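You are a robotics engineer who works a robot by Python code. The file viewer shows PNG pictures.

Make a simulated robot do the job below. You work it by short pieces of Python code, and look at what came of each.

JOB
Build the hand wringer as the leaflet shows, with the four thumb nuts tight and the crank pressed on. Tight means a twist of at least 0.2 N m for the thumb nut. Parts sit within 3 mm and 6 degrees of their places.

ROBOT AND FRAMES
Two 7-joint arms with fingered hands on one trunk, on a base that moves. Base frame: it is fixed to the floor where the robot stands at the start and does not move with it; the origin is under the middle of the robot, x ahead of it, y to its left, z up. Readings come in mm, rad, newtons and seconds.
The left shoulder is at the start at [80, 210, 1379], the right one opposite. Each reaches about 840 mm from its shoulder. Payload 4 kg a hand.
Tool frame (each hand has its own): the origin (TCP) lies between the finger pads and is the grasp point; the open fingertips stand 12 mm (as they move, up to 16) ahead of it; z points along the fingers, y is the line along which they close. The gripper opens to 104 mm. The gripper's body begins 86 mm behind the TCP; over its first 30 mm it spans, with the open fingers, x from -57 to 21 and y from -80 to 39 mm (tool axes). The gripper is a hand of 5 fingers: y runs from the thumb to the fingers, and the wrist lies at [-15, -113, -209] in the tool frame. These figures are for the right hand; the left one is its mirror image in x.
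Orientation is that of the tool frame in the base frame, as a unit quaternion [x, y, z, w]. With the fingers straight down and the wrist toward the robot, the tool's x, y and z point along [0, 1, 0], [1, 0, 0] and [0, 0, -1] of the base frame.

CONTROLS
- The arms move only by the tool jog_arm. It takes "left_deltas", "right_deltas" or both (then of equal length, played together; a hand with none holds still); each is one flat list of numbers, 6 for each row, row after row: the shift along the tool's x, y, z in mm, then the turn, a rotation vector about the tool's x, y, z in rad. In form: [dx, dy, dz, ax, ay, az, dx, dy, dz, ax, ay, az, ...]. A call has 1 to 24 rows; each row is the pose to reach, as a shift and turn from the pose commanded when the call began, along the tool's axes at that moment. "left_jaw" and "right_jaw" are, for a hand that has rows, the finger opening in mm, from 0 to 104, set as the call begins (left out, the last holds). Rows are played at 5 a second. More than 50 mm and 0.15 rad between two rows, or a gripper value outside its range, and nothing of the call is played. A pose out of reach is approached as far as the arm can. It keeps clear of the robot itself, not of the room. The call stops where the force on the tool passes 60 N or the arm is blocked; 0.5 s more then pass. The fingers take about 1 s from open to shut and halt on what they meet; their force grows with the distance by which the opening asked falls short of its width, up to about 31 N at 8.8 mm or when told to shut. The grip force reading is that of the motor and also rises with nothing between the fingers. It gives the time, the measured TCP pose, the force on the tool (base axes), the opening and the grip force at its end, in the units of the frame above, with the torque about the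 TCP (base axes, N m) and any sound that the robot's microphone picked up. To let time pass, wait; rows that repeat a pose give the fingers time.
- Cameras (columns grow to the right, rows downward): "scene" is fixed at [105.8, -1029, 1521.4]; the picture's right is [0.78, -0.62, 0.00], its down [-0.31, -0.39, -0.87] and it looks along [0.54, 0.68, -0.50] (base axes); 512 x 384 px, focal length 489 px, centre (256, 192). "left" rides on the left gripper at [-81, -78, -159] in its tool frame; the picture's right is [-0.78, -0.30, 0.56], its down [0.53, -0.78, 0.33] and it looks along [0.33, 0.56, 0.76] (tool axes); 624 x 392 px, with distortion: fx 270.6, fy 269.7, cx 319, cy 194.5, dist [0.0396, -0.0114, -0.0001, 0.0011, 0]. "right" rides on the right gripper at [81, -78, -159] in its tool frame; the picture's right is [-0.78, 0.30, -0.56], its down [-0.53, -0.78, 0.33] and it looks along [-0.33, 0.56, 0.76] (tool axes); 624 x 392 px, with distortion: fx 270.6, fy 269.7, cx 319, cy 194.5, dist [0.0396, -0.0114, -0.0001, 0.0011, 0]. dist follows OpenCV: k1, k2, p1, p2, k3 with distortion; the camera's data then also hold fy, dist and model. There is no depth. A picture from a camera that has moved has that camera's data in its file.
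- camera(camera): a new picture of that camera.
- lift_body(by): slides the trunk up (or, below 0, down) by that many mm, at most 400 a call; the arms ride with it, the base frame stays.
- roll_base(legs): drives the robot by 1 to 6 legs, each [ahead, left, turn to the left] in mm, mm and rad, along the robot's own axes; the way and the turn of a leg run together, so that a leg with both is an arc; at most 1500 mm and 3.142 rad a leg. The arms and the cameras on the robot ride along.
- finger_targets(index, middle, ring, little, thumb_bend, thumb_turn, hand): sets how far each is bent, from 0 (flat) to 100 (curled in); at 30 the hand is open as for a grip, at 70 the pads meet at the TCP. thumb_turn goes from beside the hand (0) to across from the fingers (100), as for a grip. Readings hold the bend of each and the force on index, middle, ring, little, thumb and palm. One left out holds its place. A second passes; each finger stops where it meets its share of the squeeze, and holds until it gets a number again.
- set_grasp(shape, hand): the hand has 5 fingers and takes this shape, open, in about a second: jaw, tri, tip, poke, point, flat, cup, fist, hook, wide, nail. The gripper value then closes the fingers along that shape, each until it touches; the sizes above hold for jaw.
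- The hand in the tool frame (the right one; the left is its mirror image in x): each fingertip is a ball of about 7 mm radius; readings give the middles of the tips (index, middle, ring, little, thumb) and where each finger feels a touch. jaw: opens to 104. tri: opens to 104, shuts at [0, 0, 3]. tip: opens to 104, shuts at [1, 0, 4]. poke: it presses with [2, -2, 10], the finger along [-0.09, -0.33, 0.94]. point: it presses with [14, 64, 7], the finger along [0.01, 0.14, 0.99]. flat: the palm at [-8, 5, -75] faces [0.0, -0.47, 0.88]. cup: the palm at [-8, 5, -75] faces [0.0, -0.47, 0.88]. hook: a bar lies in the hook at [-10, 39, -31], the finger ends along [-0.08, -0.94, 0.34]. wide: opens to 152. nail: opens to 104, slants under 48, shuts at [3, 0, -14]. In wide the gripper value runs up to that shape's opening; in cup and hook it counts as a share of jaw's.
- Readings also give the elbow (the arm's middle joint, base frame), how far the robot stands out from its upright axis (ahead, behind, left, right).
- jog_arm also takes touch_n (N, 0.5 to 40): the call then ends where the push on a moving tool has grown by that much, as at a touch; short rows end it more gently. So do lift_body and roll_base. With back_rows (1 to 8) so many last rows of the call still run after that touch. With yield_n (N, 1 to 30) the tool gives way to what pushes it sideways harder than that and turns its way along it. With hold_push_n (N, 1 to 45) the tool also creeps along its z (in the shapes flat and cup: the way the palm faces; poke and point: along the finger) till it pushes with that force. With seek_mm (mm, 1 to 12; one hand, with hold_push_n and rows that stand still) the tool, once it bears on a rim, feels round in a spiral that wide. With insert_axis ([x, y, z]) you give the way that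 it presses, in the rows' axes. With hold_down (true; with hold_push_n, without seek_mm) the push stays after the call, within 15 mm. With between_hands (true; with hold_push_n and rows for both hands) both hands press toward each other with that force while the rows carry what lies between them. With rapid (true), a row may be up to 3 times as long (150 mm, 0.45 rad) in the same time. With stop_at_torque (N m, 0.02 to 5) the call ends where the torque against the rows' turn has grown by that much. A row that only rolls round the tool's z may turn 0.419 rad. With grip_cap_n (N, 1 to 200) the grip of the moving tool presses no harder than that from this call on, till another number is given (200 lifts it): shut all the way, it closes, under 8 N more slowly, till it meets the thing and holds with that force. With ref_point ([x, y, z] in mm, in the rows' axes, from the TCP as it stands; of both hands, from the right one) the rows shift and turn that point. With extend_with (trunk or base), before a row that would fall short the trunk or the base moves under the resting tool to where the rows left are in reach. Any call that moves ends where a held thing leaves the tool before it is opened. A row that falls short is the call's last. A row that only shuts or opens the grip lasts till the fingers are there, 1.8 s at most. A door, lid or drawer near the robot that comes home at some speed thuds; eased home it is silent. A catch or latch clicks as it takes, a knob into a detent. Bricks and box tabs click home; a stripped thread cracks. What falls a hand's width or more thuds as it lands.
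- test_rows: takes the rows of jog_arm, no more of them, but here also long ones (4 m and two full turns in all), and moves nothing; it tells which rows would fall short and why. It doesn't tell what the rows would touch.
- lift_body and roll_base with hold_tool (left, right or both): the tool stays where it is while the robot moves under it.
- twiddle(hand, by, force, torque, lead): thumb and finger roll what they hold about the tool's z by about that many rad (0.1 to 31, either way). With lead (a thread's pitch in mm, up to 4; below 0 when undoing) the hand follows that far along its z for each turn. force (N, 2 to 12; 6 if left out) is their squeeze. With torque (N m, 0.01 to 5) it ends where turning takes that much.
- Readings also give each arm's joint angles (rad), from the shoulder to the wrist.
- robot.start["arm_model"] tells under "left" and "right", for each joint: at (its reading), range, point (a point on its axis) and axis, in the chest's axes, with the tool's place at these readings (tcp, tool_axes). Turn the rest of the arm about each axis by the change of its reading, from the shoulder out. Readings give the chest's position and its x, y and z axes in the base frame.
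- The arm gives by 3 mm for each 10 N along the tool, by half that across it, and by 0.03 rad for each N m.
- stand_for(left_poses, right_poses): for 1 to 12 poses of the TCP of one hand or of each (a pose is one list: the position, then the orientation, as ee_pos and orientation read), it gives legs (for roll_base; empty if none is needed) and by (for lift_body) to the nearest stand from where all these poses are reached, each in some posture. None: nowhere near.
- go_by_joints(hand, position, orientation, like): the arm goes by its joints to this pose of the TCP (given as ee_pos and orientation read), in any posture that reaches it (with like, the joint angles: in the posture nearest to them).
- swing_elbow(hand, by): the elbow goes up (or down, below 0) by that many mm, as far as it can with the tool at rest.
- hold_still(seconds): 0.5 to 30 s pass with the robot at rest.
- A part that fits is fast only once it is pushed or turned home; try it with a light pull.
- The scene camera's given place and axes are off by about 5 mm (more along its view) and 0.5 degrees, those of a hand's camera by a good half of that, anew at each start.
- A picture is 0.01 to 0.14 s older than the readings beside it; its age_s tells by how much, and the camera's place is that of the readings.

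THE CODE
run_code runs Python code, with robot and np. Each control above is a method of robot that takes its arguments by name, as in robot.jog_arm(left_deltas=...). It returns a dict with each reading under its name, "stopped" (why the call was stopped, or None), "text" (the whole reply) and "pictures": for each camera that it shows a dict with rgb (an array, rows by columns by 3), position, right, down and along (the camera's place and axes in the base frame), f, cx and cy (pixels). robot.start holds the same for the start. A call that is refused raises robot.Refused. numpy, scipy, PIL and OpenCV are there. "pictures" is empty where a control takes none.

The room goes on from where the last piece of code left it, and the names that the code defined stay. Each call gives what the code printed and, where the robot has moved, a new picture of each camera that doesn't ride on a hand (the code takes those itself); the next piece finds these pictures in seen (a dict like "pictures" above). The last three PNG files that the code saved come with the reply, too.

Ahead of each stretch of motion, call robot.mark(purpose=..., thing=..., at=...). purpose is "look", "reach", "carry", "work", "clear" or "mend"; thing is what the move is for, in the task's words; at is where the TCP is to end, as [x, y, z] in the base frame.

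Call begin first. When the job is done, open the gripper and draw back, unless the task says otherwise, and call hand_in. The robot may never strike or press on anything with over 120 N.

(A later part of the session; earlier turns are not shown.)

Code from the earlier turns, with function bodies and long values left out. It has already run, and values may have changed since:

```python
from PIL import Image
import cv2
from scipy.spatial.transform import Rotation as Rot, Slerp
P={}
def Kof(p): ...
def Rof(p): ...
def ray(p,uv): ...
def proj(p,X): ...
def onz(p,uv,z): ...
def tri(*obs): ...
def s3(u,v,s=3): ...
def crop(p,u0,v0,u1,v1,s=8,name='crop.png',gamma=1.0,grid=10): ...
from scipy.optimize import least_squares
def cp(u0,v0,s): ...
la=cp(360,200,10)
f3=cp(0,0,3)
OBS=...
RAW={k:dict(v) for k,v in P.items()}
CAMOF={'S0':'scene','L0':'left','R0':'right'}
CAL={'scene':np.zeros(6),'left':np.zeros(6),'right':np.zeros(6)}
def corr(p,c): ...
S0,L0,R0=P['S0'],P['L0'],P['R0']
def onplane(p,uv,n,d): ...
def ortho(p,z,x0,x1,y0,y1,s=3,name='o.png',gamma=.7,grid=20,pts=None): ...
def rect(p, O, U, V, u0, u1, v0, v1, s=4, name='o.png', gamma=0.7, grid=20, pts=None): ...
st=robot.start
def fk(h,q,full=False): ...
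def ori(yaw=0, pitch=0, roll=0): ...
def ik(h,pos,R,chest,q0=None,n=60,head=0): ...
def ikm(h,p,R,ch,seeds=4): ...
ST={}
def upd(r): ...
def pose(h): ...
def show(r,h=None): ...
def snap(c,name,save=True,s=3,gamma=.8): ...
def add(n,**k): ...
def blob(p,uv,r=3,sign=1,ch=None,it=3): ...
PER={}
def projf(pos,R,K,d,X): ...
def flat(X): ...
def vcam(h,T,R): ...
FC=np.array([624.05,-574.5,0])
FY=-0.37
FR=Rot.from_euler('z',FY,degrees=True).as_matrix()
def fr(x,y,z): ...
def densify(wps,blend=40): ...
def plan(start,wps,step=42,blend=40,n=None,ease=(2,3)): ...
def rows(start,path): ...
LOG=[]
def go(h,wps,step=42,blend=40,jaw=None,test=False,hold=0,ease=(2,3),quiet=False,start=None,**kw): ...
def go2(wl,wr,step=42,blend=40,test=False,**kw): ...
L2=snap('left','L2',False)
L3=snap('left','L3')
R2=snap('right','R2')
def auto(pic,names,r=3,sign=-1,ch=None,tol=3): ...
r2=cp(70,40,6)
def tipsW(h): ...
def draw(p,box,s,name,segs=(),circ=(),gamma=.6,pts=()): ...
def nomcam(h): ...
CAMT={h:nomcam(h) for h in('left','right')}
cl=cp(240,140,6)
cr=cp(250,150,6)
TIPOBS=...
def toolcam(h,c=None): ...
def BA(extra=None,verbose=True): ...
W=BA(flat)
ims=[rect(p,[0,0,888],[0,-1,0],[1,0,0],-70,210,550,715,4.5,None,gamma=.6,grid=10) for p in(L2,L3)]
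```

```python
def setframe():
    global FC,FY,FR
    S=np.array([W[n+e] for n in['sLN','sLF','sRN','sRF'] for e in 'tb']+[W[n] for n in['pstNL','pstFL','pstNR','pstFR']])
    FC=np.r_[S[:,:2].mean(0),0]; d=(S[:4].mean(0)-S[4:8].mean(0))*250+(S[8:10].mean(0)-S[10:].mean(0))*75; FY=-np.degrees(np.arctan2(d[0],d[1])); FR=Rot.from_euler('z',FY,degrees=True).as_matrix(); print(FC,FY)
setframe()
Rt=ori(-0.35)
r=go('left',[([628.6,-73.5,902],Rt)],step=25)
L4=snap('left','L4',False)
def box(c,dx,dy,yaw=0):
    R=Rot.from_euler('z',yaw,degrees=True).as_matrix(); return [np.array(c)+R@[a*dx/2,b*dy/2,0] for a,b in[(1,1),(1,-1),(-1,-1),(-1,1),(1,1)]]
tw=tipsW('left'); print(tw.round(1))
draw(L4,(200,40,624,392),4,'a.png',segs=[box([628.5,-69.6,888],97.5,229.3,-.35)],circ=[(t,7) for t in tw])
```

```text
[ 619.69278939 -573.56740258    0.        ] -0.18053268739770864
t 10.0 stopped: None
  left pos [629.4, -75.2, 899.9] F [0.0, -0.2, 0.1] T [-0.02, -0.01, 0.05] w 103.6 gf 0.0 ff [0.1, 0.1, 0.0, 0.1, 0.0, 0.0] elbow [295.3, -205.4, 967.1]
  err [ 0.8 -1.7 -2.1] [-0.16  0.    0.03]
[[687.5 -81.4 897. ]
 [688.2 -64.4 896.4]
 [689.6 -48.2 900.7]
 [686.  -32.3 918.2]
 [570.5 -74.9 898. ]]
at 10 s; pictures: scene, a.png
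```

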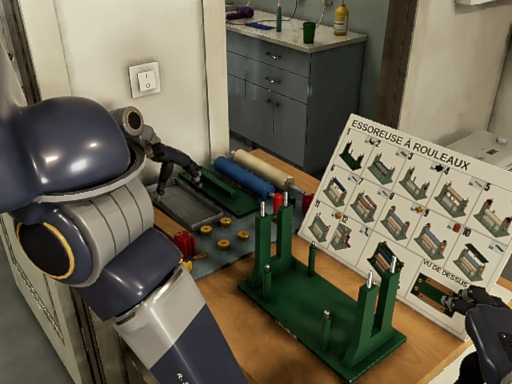

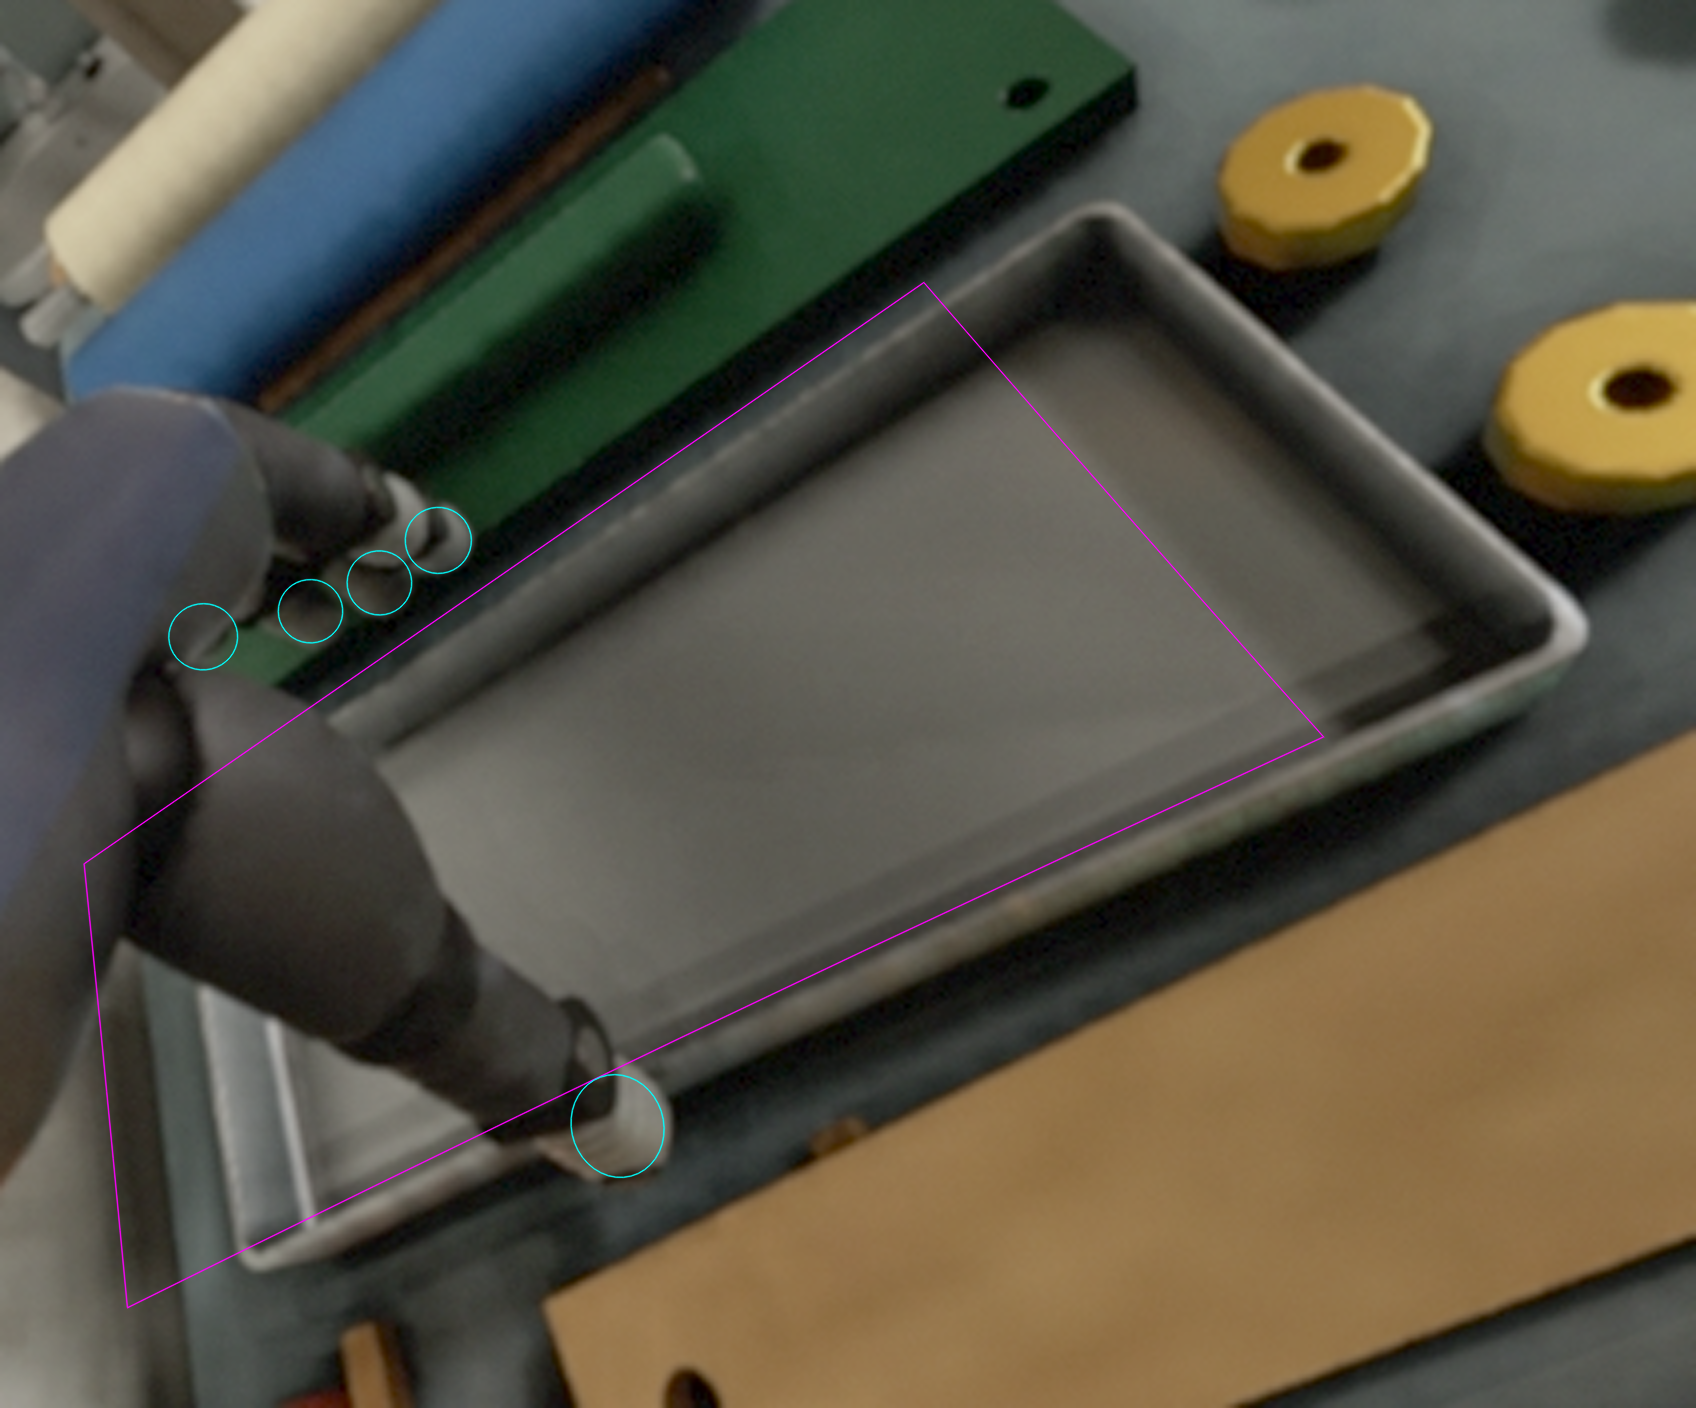

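```python
print(LOG[-1][:200]); print([l for l in LOG[-1].split('\n') if 'sound' in l or 'heard' in l])
S1=snap('scene','S1',False); R3=snap('right','R3',False)
a=draw(S0,(130,140,420,384),3,None);b=draw(S1,(130,140,420,384),3,None)
c=draw(R2,(0,0,290,244),3,None);d=draw(R3,(0,0,290,244),3,None)
Image.fromarray(np.vstack([np.hstack([a,b]),np.hstack([c,d])])).save('a.png')
rect(L4,[0,0,888],[0,-1,0],[1,0,0],-50,260,550,715,5,'b.png',gamma=.6,grid=10)
auto('L4',['nut1','nut2','pNR','b1L'],4.5)
print(RAW['R2']['position'],RAW['R3']['position'],pose('right')[0])
```

```text
clock: 10.0
left_ee_pos: [629.4, -75.2, 899.9]
left_orientation: [0.709, 0.705, -0.001, 0.001]
left_ft_force: [0.0, -0.2, 0.1]
left_wrist_torque: [-0.02, -0.01, 0.05]
left_grip_width: 103.6
left_gripp
[]
L4 nut1 [-2.61 -1.35]; L4 nut2 [-3.12 -2.16]; L4 pNR [-1.81 -1.15]; 
[ 403.8 -916.2 1151.6] [ 404.  -916.2 1151.1] [ 560.2 -852.9 1052.7]
at 10 s; pictures: a.png, b.png
```

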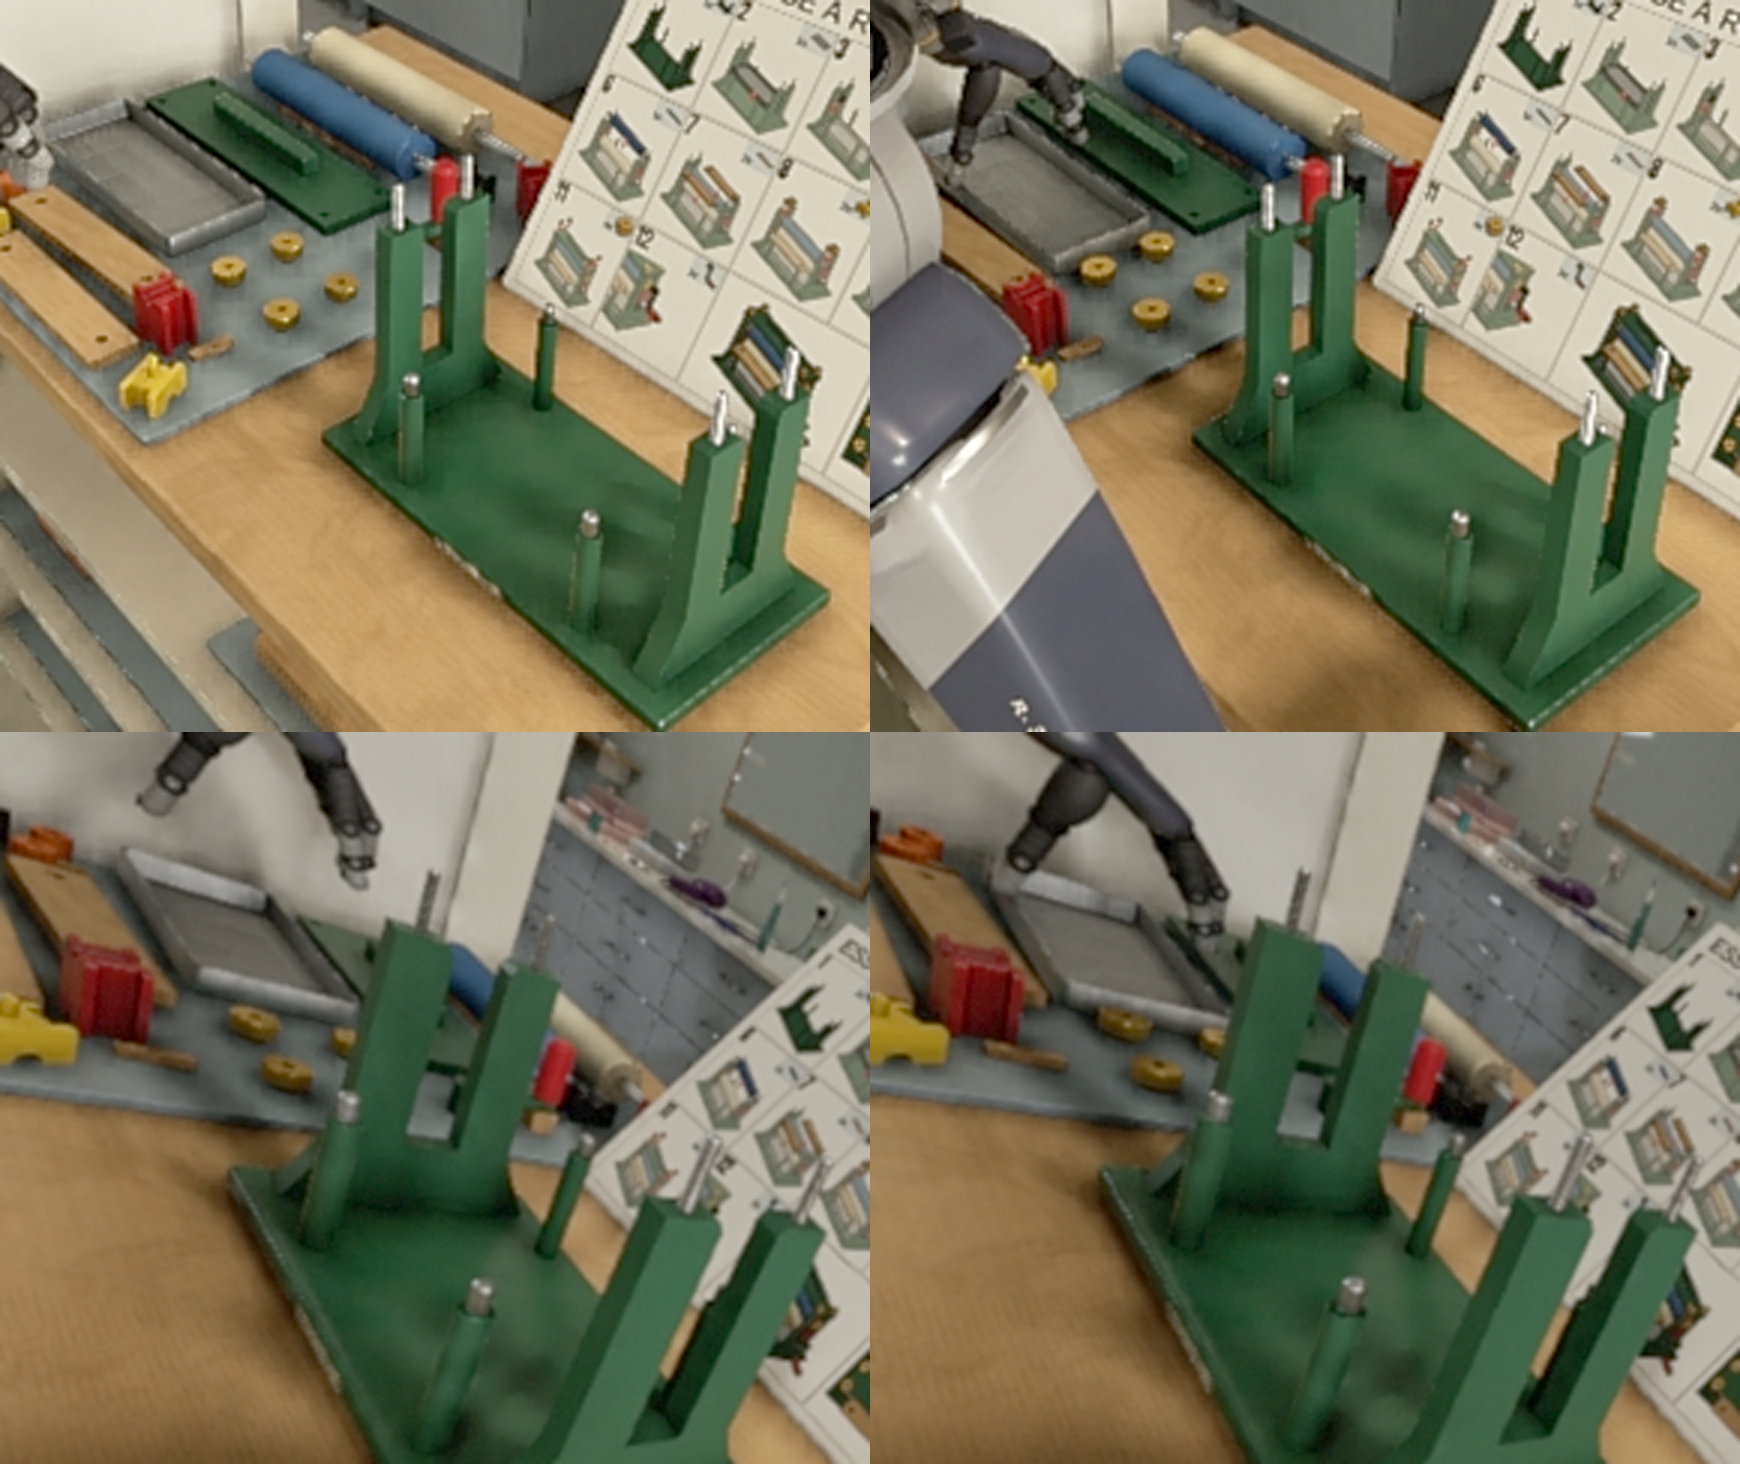

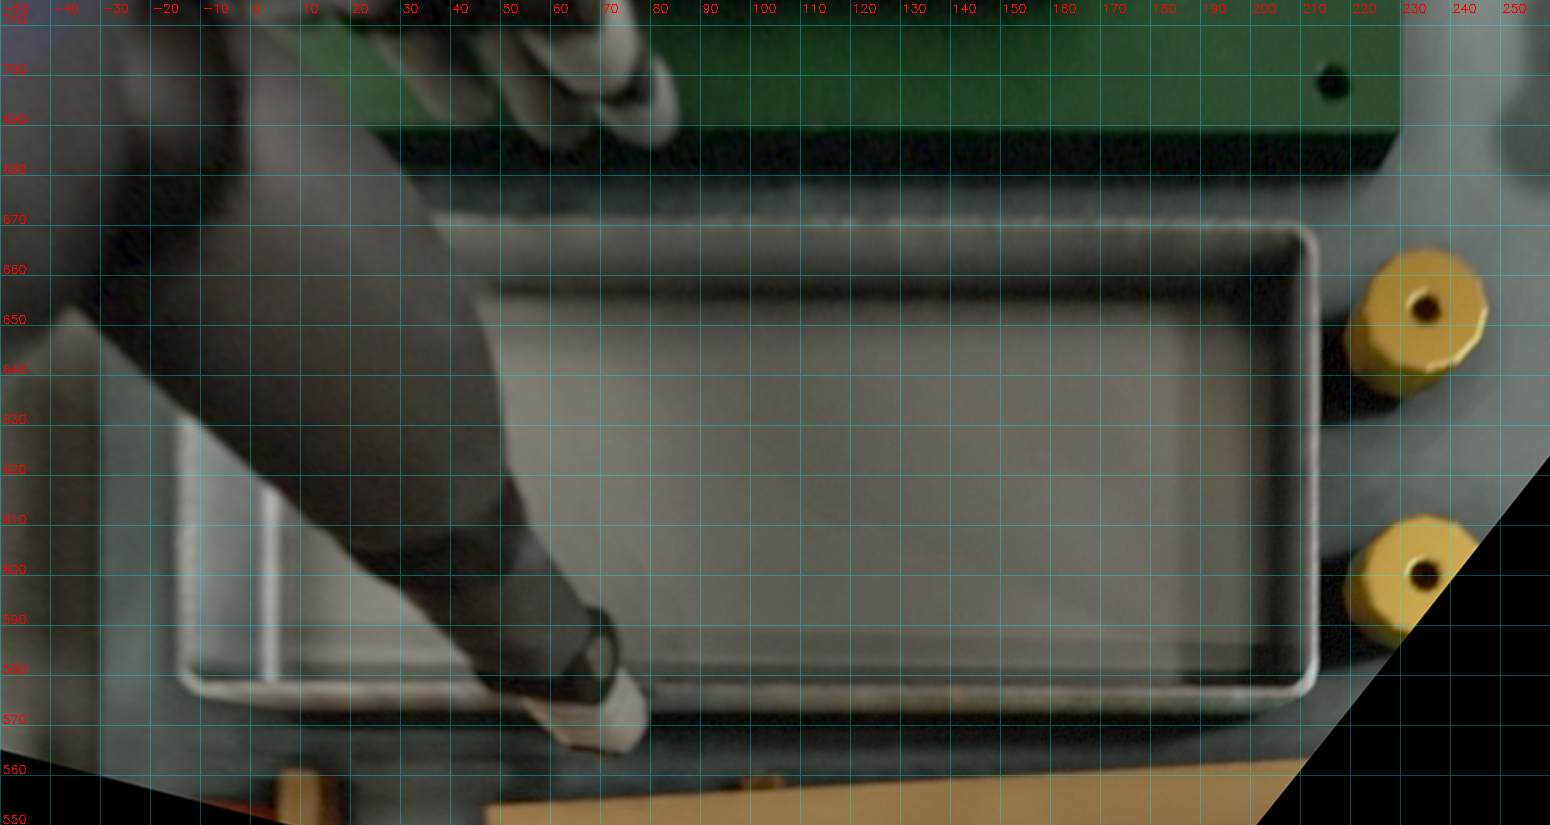

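```python
f4=cp(200,40,4)
for n,uv,r in[('nut1',(1322,156),7),('nut2',(1638,388),10),('pNR',(1026,93),7)]: add(n,L4=blob(L4,f4(*uv),r,-1)); print(OBS[n]['L4']-f4(*uv))
add('b1L',L4=blob(L4,f4(692,1395),6,-1)) if False else None
CAMOF['L4']='left'
W=BA(flat); setframe()
def tcp_from(p):
    h=p['cam']; q=toolcam(h); R=Rof(p).T@Rof(q); return p['position']-R@q['position'],R
print(tcp_from(L4)[0],pose('left')[0])
rect(L4,[0,0,888],[0,-1,0],[1,0,0],-50,260,550,715,5,'b.png',gamma=.6,grid=10)
```

```text
[0.07215447 0.13098238]
[0.56864271 0.1495283 ]
[0.37113773 0.0878689 ]
S0 rms 0.32 [('baseNL', [-0.5, -1.0]), ('sRFt', [0.7, 0.6]), ('baseNR', [-0.5, 1.2])] 
L0 rms 0.1 [] [-0.1277, 0.2382, -0.1951, 0.0008, 0.0008, -0.0006]
R0 rms 0.14 [] [-0.0192, -0.1542, -0.8173, -0.0009, 0.0007, -0.0002]
L1 rms 0.25 [('sLFt', [-0.6, -0.8])] [-0.1234, -0.1517, -0.2751, -0.0002, -0.0006, -0.0002]
R1 rms 0.23 [] [0.0779, -0.4158, 0.4941, -0.0001, 0.0007, -0.0011]
L2 rms 0.1 [] [0.5523, -0.2731, 0.6738, -0.0006, -0.0007, 0.0005]
L3 rms 0.06 [] [-0.1999, -0.3093, -0.0418, -0.0004, 0.0003, 0.0007]
R2 rms 0.33 [('sLFt', [-0.8, 0.4]), ('lf2', [0.9, 0.5])] [-0.1964, 0.1614, 0.1385, 0.0003, -0.0008, 0.0015]
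L4 rms 0.05 [] [0.4698, 0.6055, -0.3285, 0.0004, -0.0007, -0.0006]
left tips [[-0.8, 0.1], [-0.1, 0.2], [0.1, 0.5], [-1.2, -1.7]]
right tips [[-0.1, -0.2], [0.5, 0.5], [-0.1, 1.1], [0.5, -0.7]]
{'scene': [-0.7422, -1.2977, 1.9094, 0.0073, -0.0095, -0.0065], 'left': [-0.2942, 5.858, -5.6513, 0.0022, -0.0029, -0.0024], 'right': [1.4987, 1.2998, -1.7142, 0.0002, 0.005, 0.0002]}
{'nut1': [655.0, -238.2, 882.5], 'nut2': [600.2, -237.9, 882.5], 'nut3': [654.6, -308.1, 882.5], 'nut4': [600.0, -307.8, 882.4], 'b1L': [533.7, -63.8, 883.6], 'b1R': [542.3, -213.4, 883.5], 'b2L': [483.0, -99.3, 876.8], 'b2R': [482.4, -249.3, 876.8], 'pNR': [705.5, -220.6, 878.2], 'pFR': [761.6, -221.1, 878.2], 'pNL': [707.5, 30.1, 878.2], 'pFL': [763.9, 29.6, 878.2], 'matR': [456.3, -351.8, 862.7], 'or2': [529.1, -23.1, 888.9], 'swI': [643.0, 59.0, 1160.7], 'swO': [642.1, 55.4, 1137.8], 'baseNL': [547.7, -423.3, 870.0], 'sLNt': [592.8, -448.4, 1057.0], 'sLNb': [592.5, -448.8, 1027.8], 'sLFt': [647.8, -449.0, 1057.2], 'sLFb': [648.2, -448.9, 1028.3], 'sRNt': [591.8, -698.3, 1057.0], 'sRNb': [591.8, -698.4, 1027.8], 'sRFt': [647.1, -699.1, 1056.8], 'sRFb': [647.5, -699.3, 1028.2], 'pstNL': [562.2, -497.3, 957.5], 'pstFL': [677.5, -499.4, 957.4], 'pstNR': [561.2, -647.5, 957.5], 'pstFR': [677.3, -649.1, 957.3], 'baseNR': [545.9, -721.0, 870.3], 'baseFR': [693.1, -721.3, 870.5], 'lf1': [795.1, -670.5, 910.8], 'lf2': [786.0, -670.1, 897.3], 'lf3': [796.4, -744.0, 910.3], 'lf4': [788.0, -743.8, 896.0], 'or1': [543.3, 18.4, 888.7]}
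sd cal [0.6967, 0.5856, 1.0043, 0.0019, 0.0023, 0.0017, 0.6209, 0.6817, 1.0585, 0.0021, 0.0018, 0.0015] sd pt [0.84 0.63 1.01]
[ 619.80025933 -573.60191485    0.        ] -0.1808542581966316
[629.21577183 -75.52303922 900.03674469] [629.4 -75.2 899.9]
at 10 s; pictures: b.png
```

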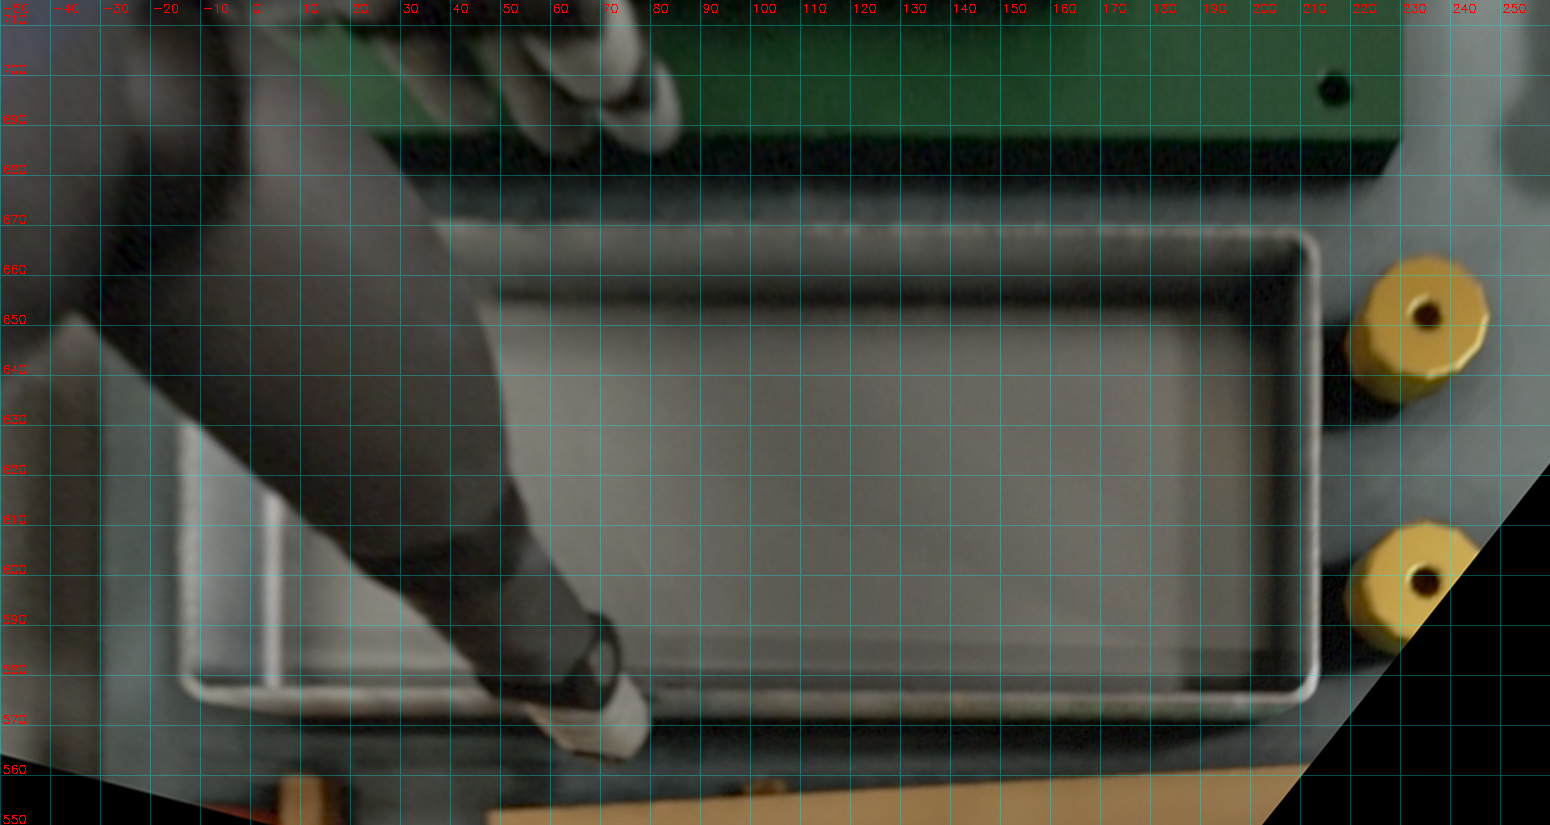

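```python
robot.mark(purpose='reach',thing='drip tray',at=[624,-103,884])
Rt=ori(-0.4)
r=go('left',[([623.6,-103,902],Rt,6),([623.6,-103,884],Rt)],step=10,touch_n=4,ease=(1,1))
L5=snap('left','L5',False)
tw=tipsW('left'); print(tw.round(1))
draw(L5,(200,40,624,392),4,'a.png',segs=[box([622.7,-99.5,887],97,229.6,-.4)],circ=[(t,7) for t in tw])
```

```text
t 12.4 stopped: stopped in row 6 (left hand): the force on the tool changed by as much as was asked; the commanded pose now lies on the row's line, as far along as the tool got
  left pos [623.5, -105.3, 891.5] F [0.3, -0.4, 0.8] T [0.0, 0.05, 0.0] w 104.0 gf 0.1 ff [0.1, 0.0, 0.0, 0.1, 0.8, 0.1] elbow [272.2, -205.6, 961.2]
  err [-0.1 -2.3  7.5] [-0.08  0.08  0.08]
[[ 681.6 -111.5  888.5]
 [ 682.3  -94.5  887.9]
 [ 683.7  -78.3  892.3]
 [ 680.2  -62.4  909.8]
 [ 563.7 -104.9  890.3]]
at 12 s; pictures: scene, a.png
```

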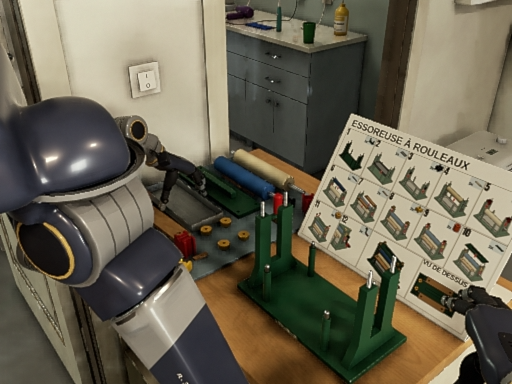

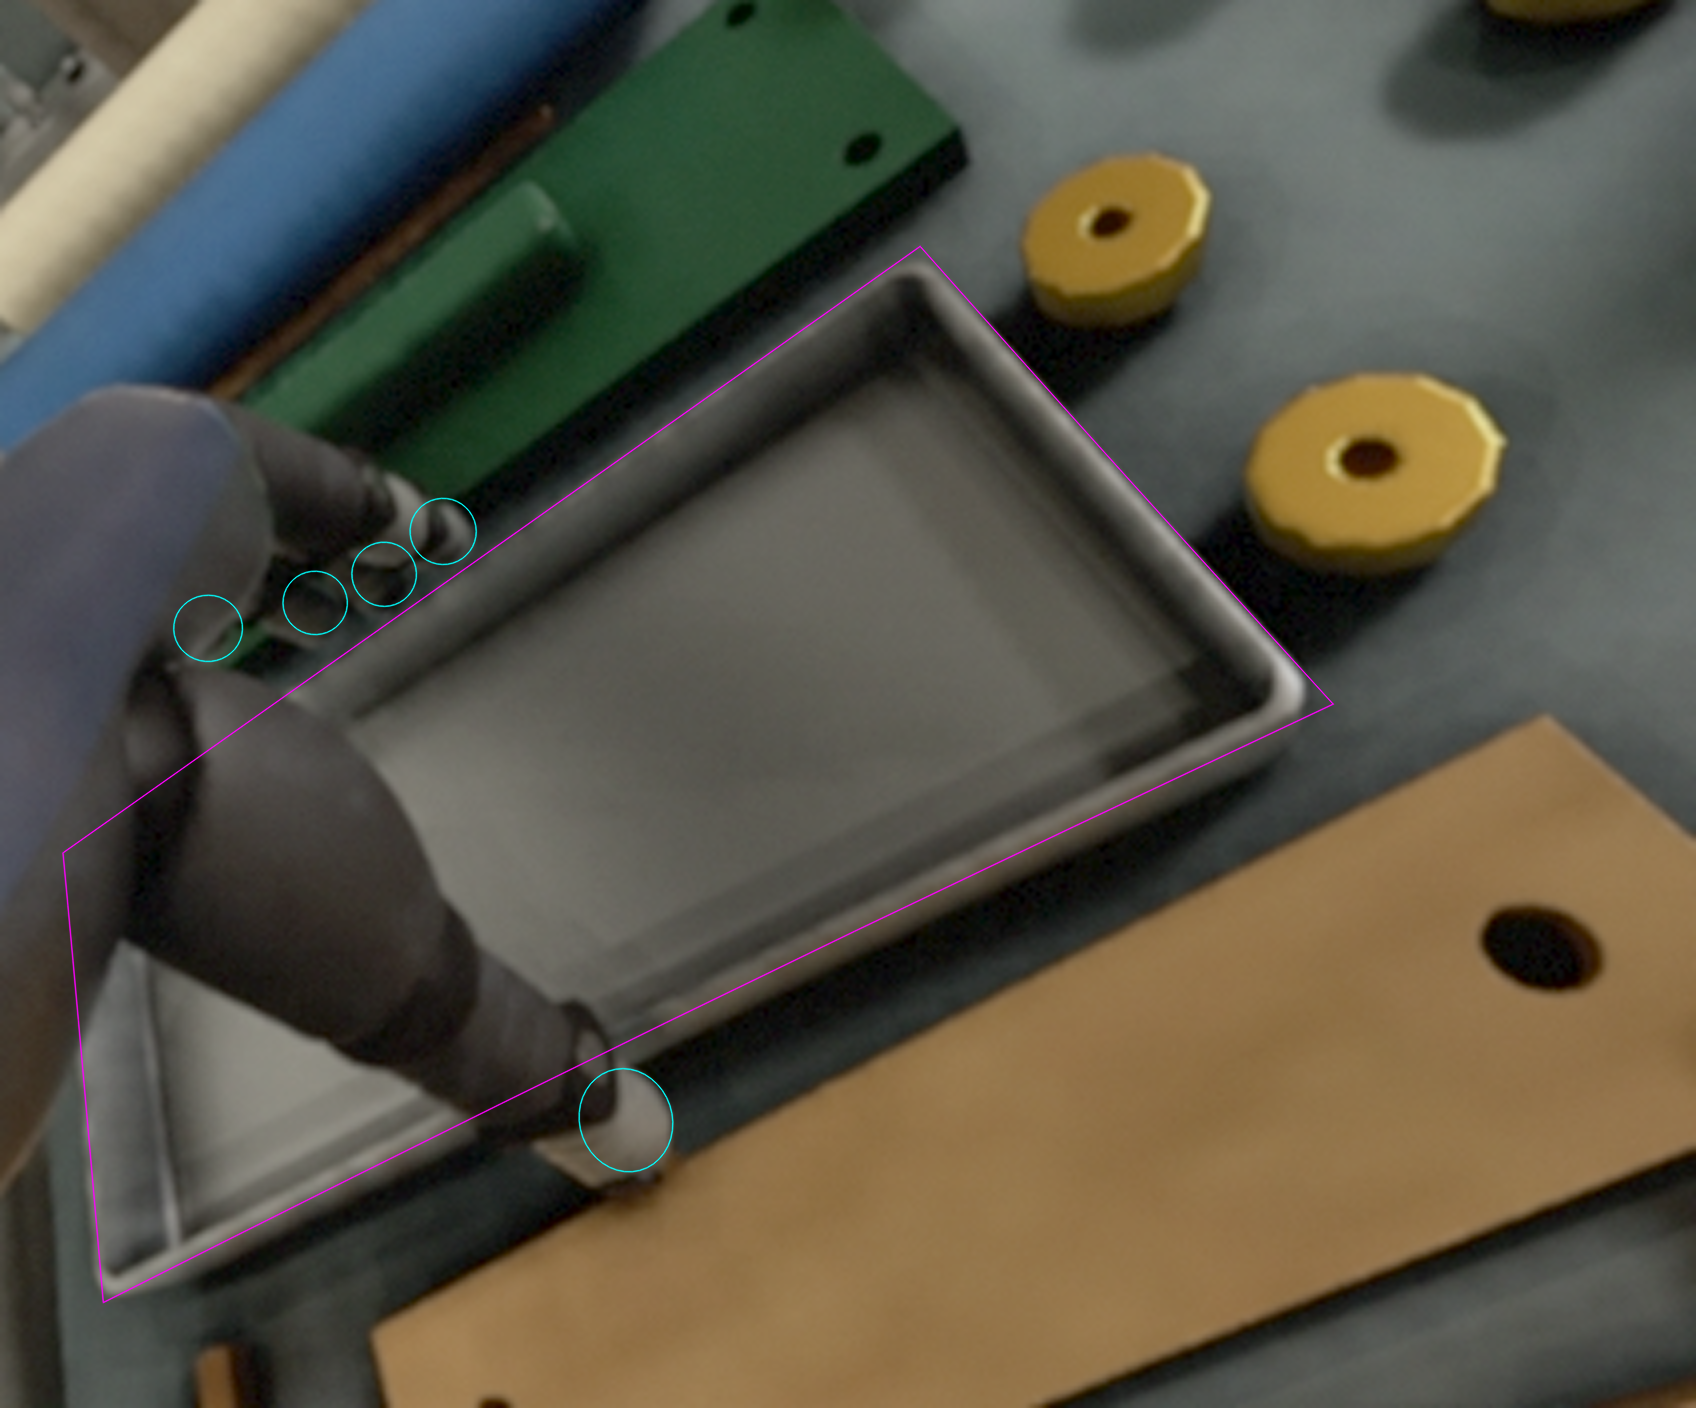

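```python
print([l for l in LOG[-1].split('\n') if 'touch' in l])
r=go('left',[([626.8,-104.5,892],Rt,2),([627,-104.5,884.5],Rt)],step=5,touch_n=5,ease=(0,0))
if not r['stopped']:
    r=upd(robot.jog_arm(left_deltas=[0.]*6*4,left_jaw=85,grip_cap_n=14)); show(r,'left'); print(r['left_fingertips']); print([l for l in r['text'].split('\n') if 'touch' in l])
L6=snap('left','L6',False)
tw=tipsW('left'); print(tw.round(1))
draw(L6,(200,40,624,392),4,'a.png',segs=[box([622.7,-99.5,887],97,229.6,-.4)],circ=[(t,7) for t in tw])
```

```text
['left_touch: [-, -, -, -, [-2.8, -67.9, 5.9]]']
t 13.6 stopped: stopped in row 3 (left hand): the force on the tool changed by as much as was asked; the commanded pose now lies on the row's line, as far along as the tool got
  left pos [626.3, -102.5, 889.9] F [0.1, 0.4, 0.3] T [0.01, 0.0, 0.06] w 100.4 gf 0.1 ff [0.0, 0.0, 0.0, 0.1, 0.6, 0.1] elbow [269.7, -208.5, 963.1]
  err [-0.7  2.   5.4] [-0.08  0.08  0.08]
[[ 684.4 -108.7  886.9]
 [ 685.1  -91.7  886.3]
 [ 686.5  -75.5  890.7]
 [ 683.   -59.6  908.2]
 [ 567.9 -102.2  887.6]]
at 14 s; pictures: scene, a.png
```

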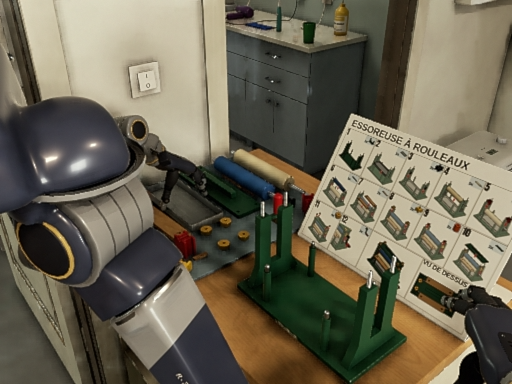

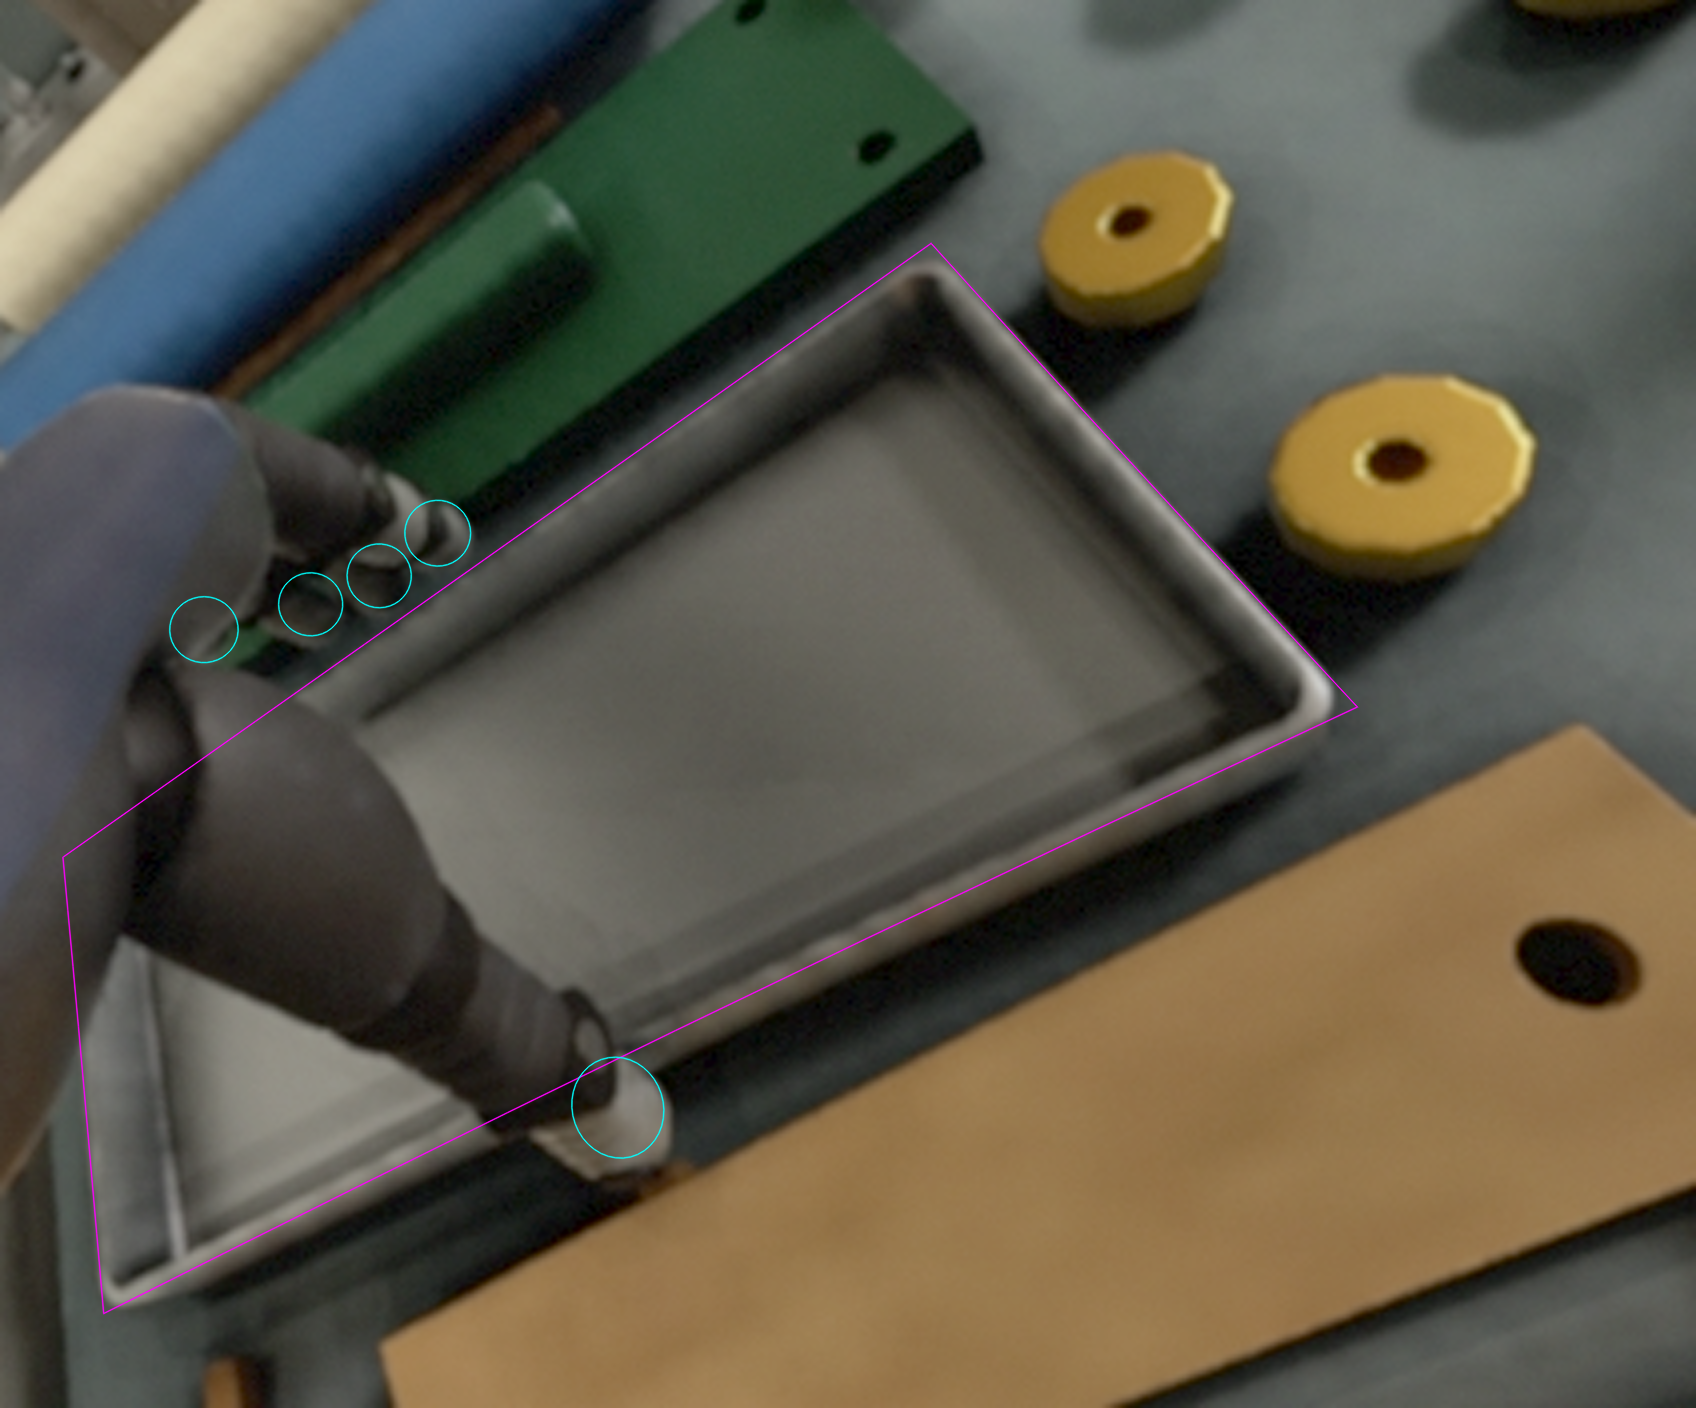

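```python
print(LOG[-1][:1100])
```

```text
clock: 13.6
left_ee_pos: [626.3, -102.5, 889.9]
left_orientation: [0.709, 0.705, -0.001, 0.0]
left_ft_force: [0.1, 0.4, 0.3]
left_wrist_torque: [0.01, 0.0, 0.06]
left_grip_width: 100.4
left_gripper_force: 0.1
left_shape: jaw
left_bend: [30.0, 30.0, 30.0, 30.0, 18.0, 97.0]
left_finger forces: [0.0, 0.0, 0.0, 0.1, 0.6, 0.1]
left_fingertips: [[-5.9, 58.1, 2.9], [11.1, 58.7, 3.5], [27.3, 60.0, -0.9], [43.2, 56.4, -18.4], [0.0, -58.4, 2.4]]
left_touch: [-, -, -, -, [-0.4, -51.5, 1.4]]
left_joint angles: [-0.089, 0.218, 0.529, 1.792, 0.168, -1.395, -0.44]
left_elbow: [269.7, -208.5, 963.1]
right_ee_pos: [560.0, -852.8, 1052.6]
right_orientation: [0.388, 0.868, 0.307, 0.039]
right_ft_force: [-0.3, -0.3, 0.4]
right_wrist_torque: [0.02, 0.01, 0.02]
right_grip_width: 103.5
right_gripper_force: 0.1
right_shape: jaw
right_bend: [30.0, 30.0, 30.0, 30.0, 30.0, 97.0]
right_finger forces: [0.0, 0.1, 0.0, 0.0, 0.0, 0.0]
right_fingertips: [[6.1, 57.9, 3.5], [-10.8, 58.8, 4.1], [-27.9, 59.4, -0.3], [-42.7, 57.3, -18.5], [-0.2, -58.3, 2.1]]
right_joint angles: [1.122, 0.745, -0.035, 1.204, 1.419, -2.012
at 14 s; pictures: none, as the robot has not moved
```

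```python
def touch(r): print('  ',[l for l in r['text'].split('\n') if 'touch' in l], r['left_fingertips'] if 0 else '')
T,R=pose('left')
r=go('left',[(T+[4,0,.5],R,1),(T+[1.2,0,-6],R)],step=3,touch_n=7,ease=(0,0)); touch(r)
if pose('left')[0][2]<886.5:
    r=upd(robot.jog_arm(left_deltas=[0.]*6*4,left_jaw=85,grip_cap_n=14)); show(r,'left'); print(r['left_fingertips']); touch(r)
L6=snap('left','L6',False)
tw=tipsW('left'); print(tw.round(1))
draw(L6,(200,40,624,392),4,'a.png',segs=[box([626.7,-99.5,887],97,229.6,-.4)],circ=[(t,7) for t in tw])
```

```text
t 14.9 stopped: None
  left pos [627.6, -102.9, 886.2] F [-0.4, -0.1, 0.7] T [0.02, 0.02, -0.02] w 99.7 gf 0.2 ff [0.0, 0.0, 0.1, 0.0, 0.7, 0.0] elbow [271.6, -209.3, 964.5]
  err [ 0.1 -0.4  2.3] [ 0.08 -0.08 -0.  ]
   ['left_touch: [-, -, -, -, [-1.1, -49.6, -5.3]]'] 
t 16.1 stopped: None
  left pos [627.6, -102.8, 885.9] F [-0.3, 0.4, -0.1] T [0.02, 0.01, -0.01] w 92.8 gf 13.9 ff [8.5, 3.2, 2.6, 0.0, 14.6, 0.0] elbow [271.6, -209.3, 964.5]
[[-5.6, 52.7, 4.1], [11.6, 52.3, 4.2], [27.9, 51.5, 0.2], [43.2, 48.4, -15.5], [0.4, -55.2, 3.7]]
   ['left_touch: [[-5.5, 47.8, -4.0], [11.0, 47.4, 4.6], [27.1, 47.1, -0.3], -, [-0.5, -48.3, -4.9]]'] 
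[[ 680.3 -108.7  881.7]
 [ 680.   -91.5  881.6]
 [ 679.3  -75.2  885.6]
 [ 676.3  -59.9  901.3]
 [ 572.4 -102.1  882.3]]
at 16 s; pictures: scene, a.png
```

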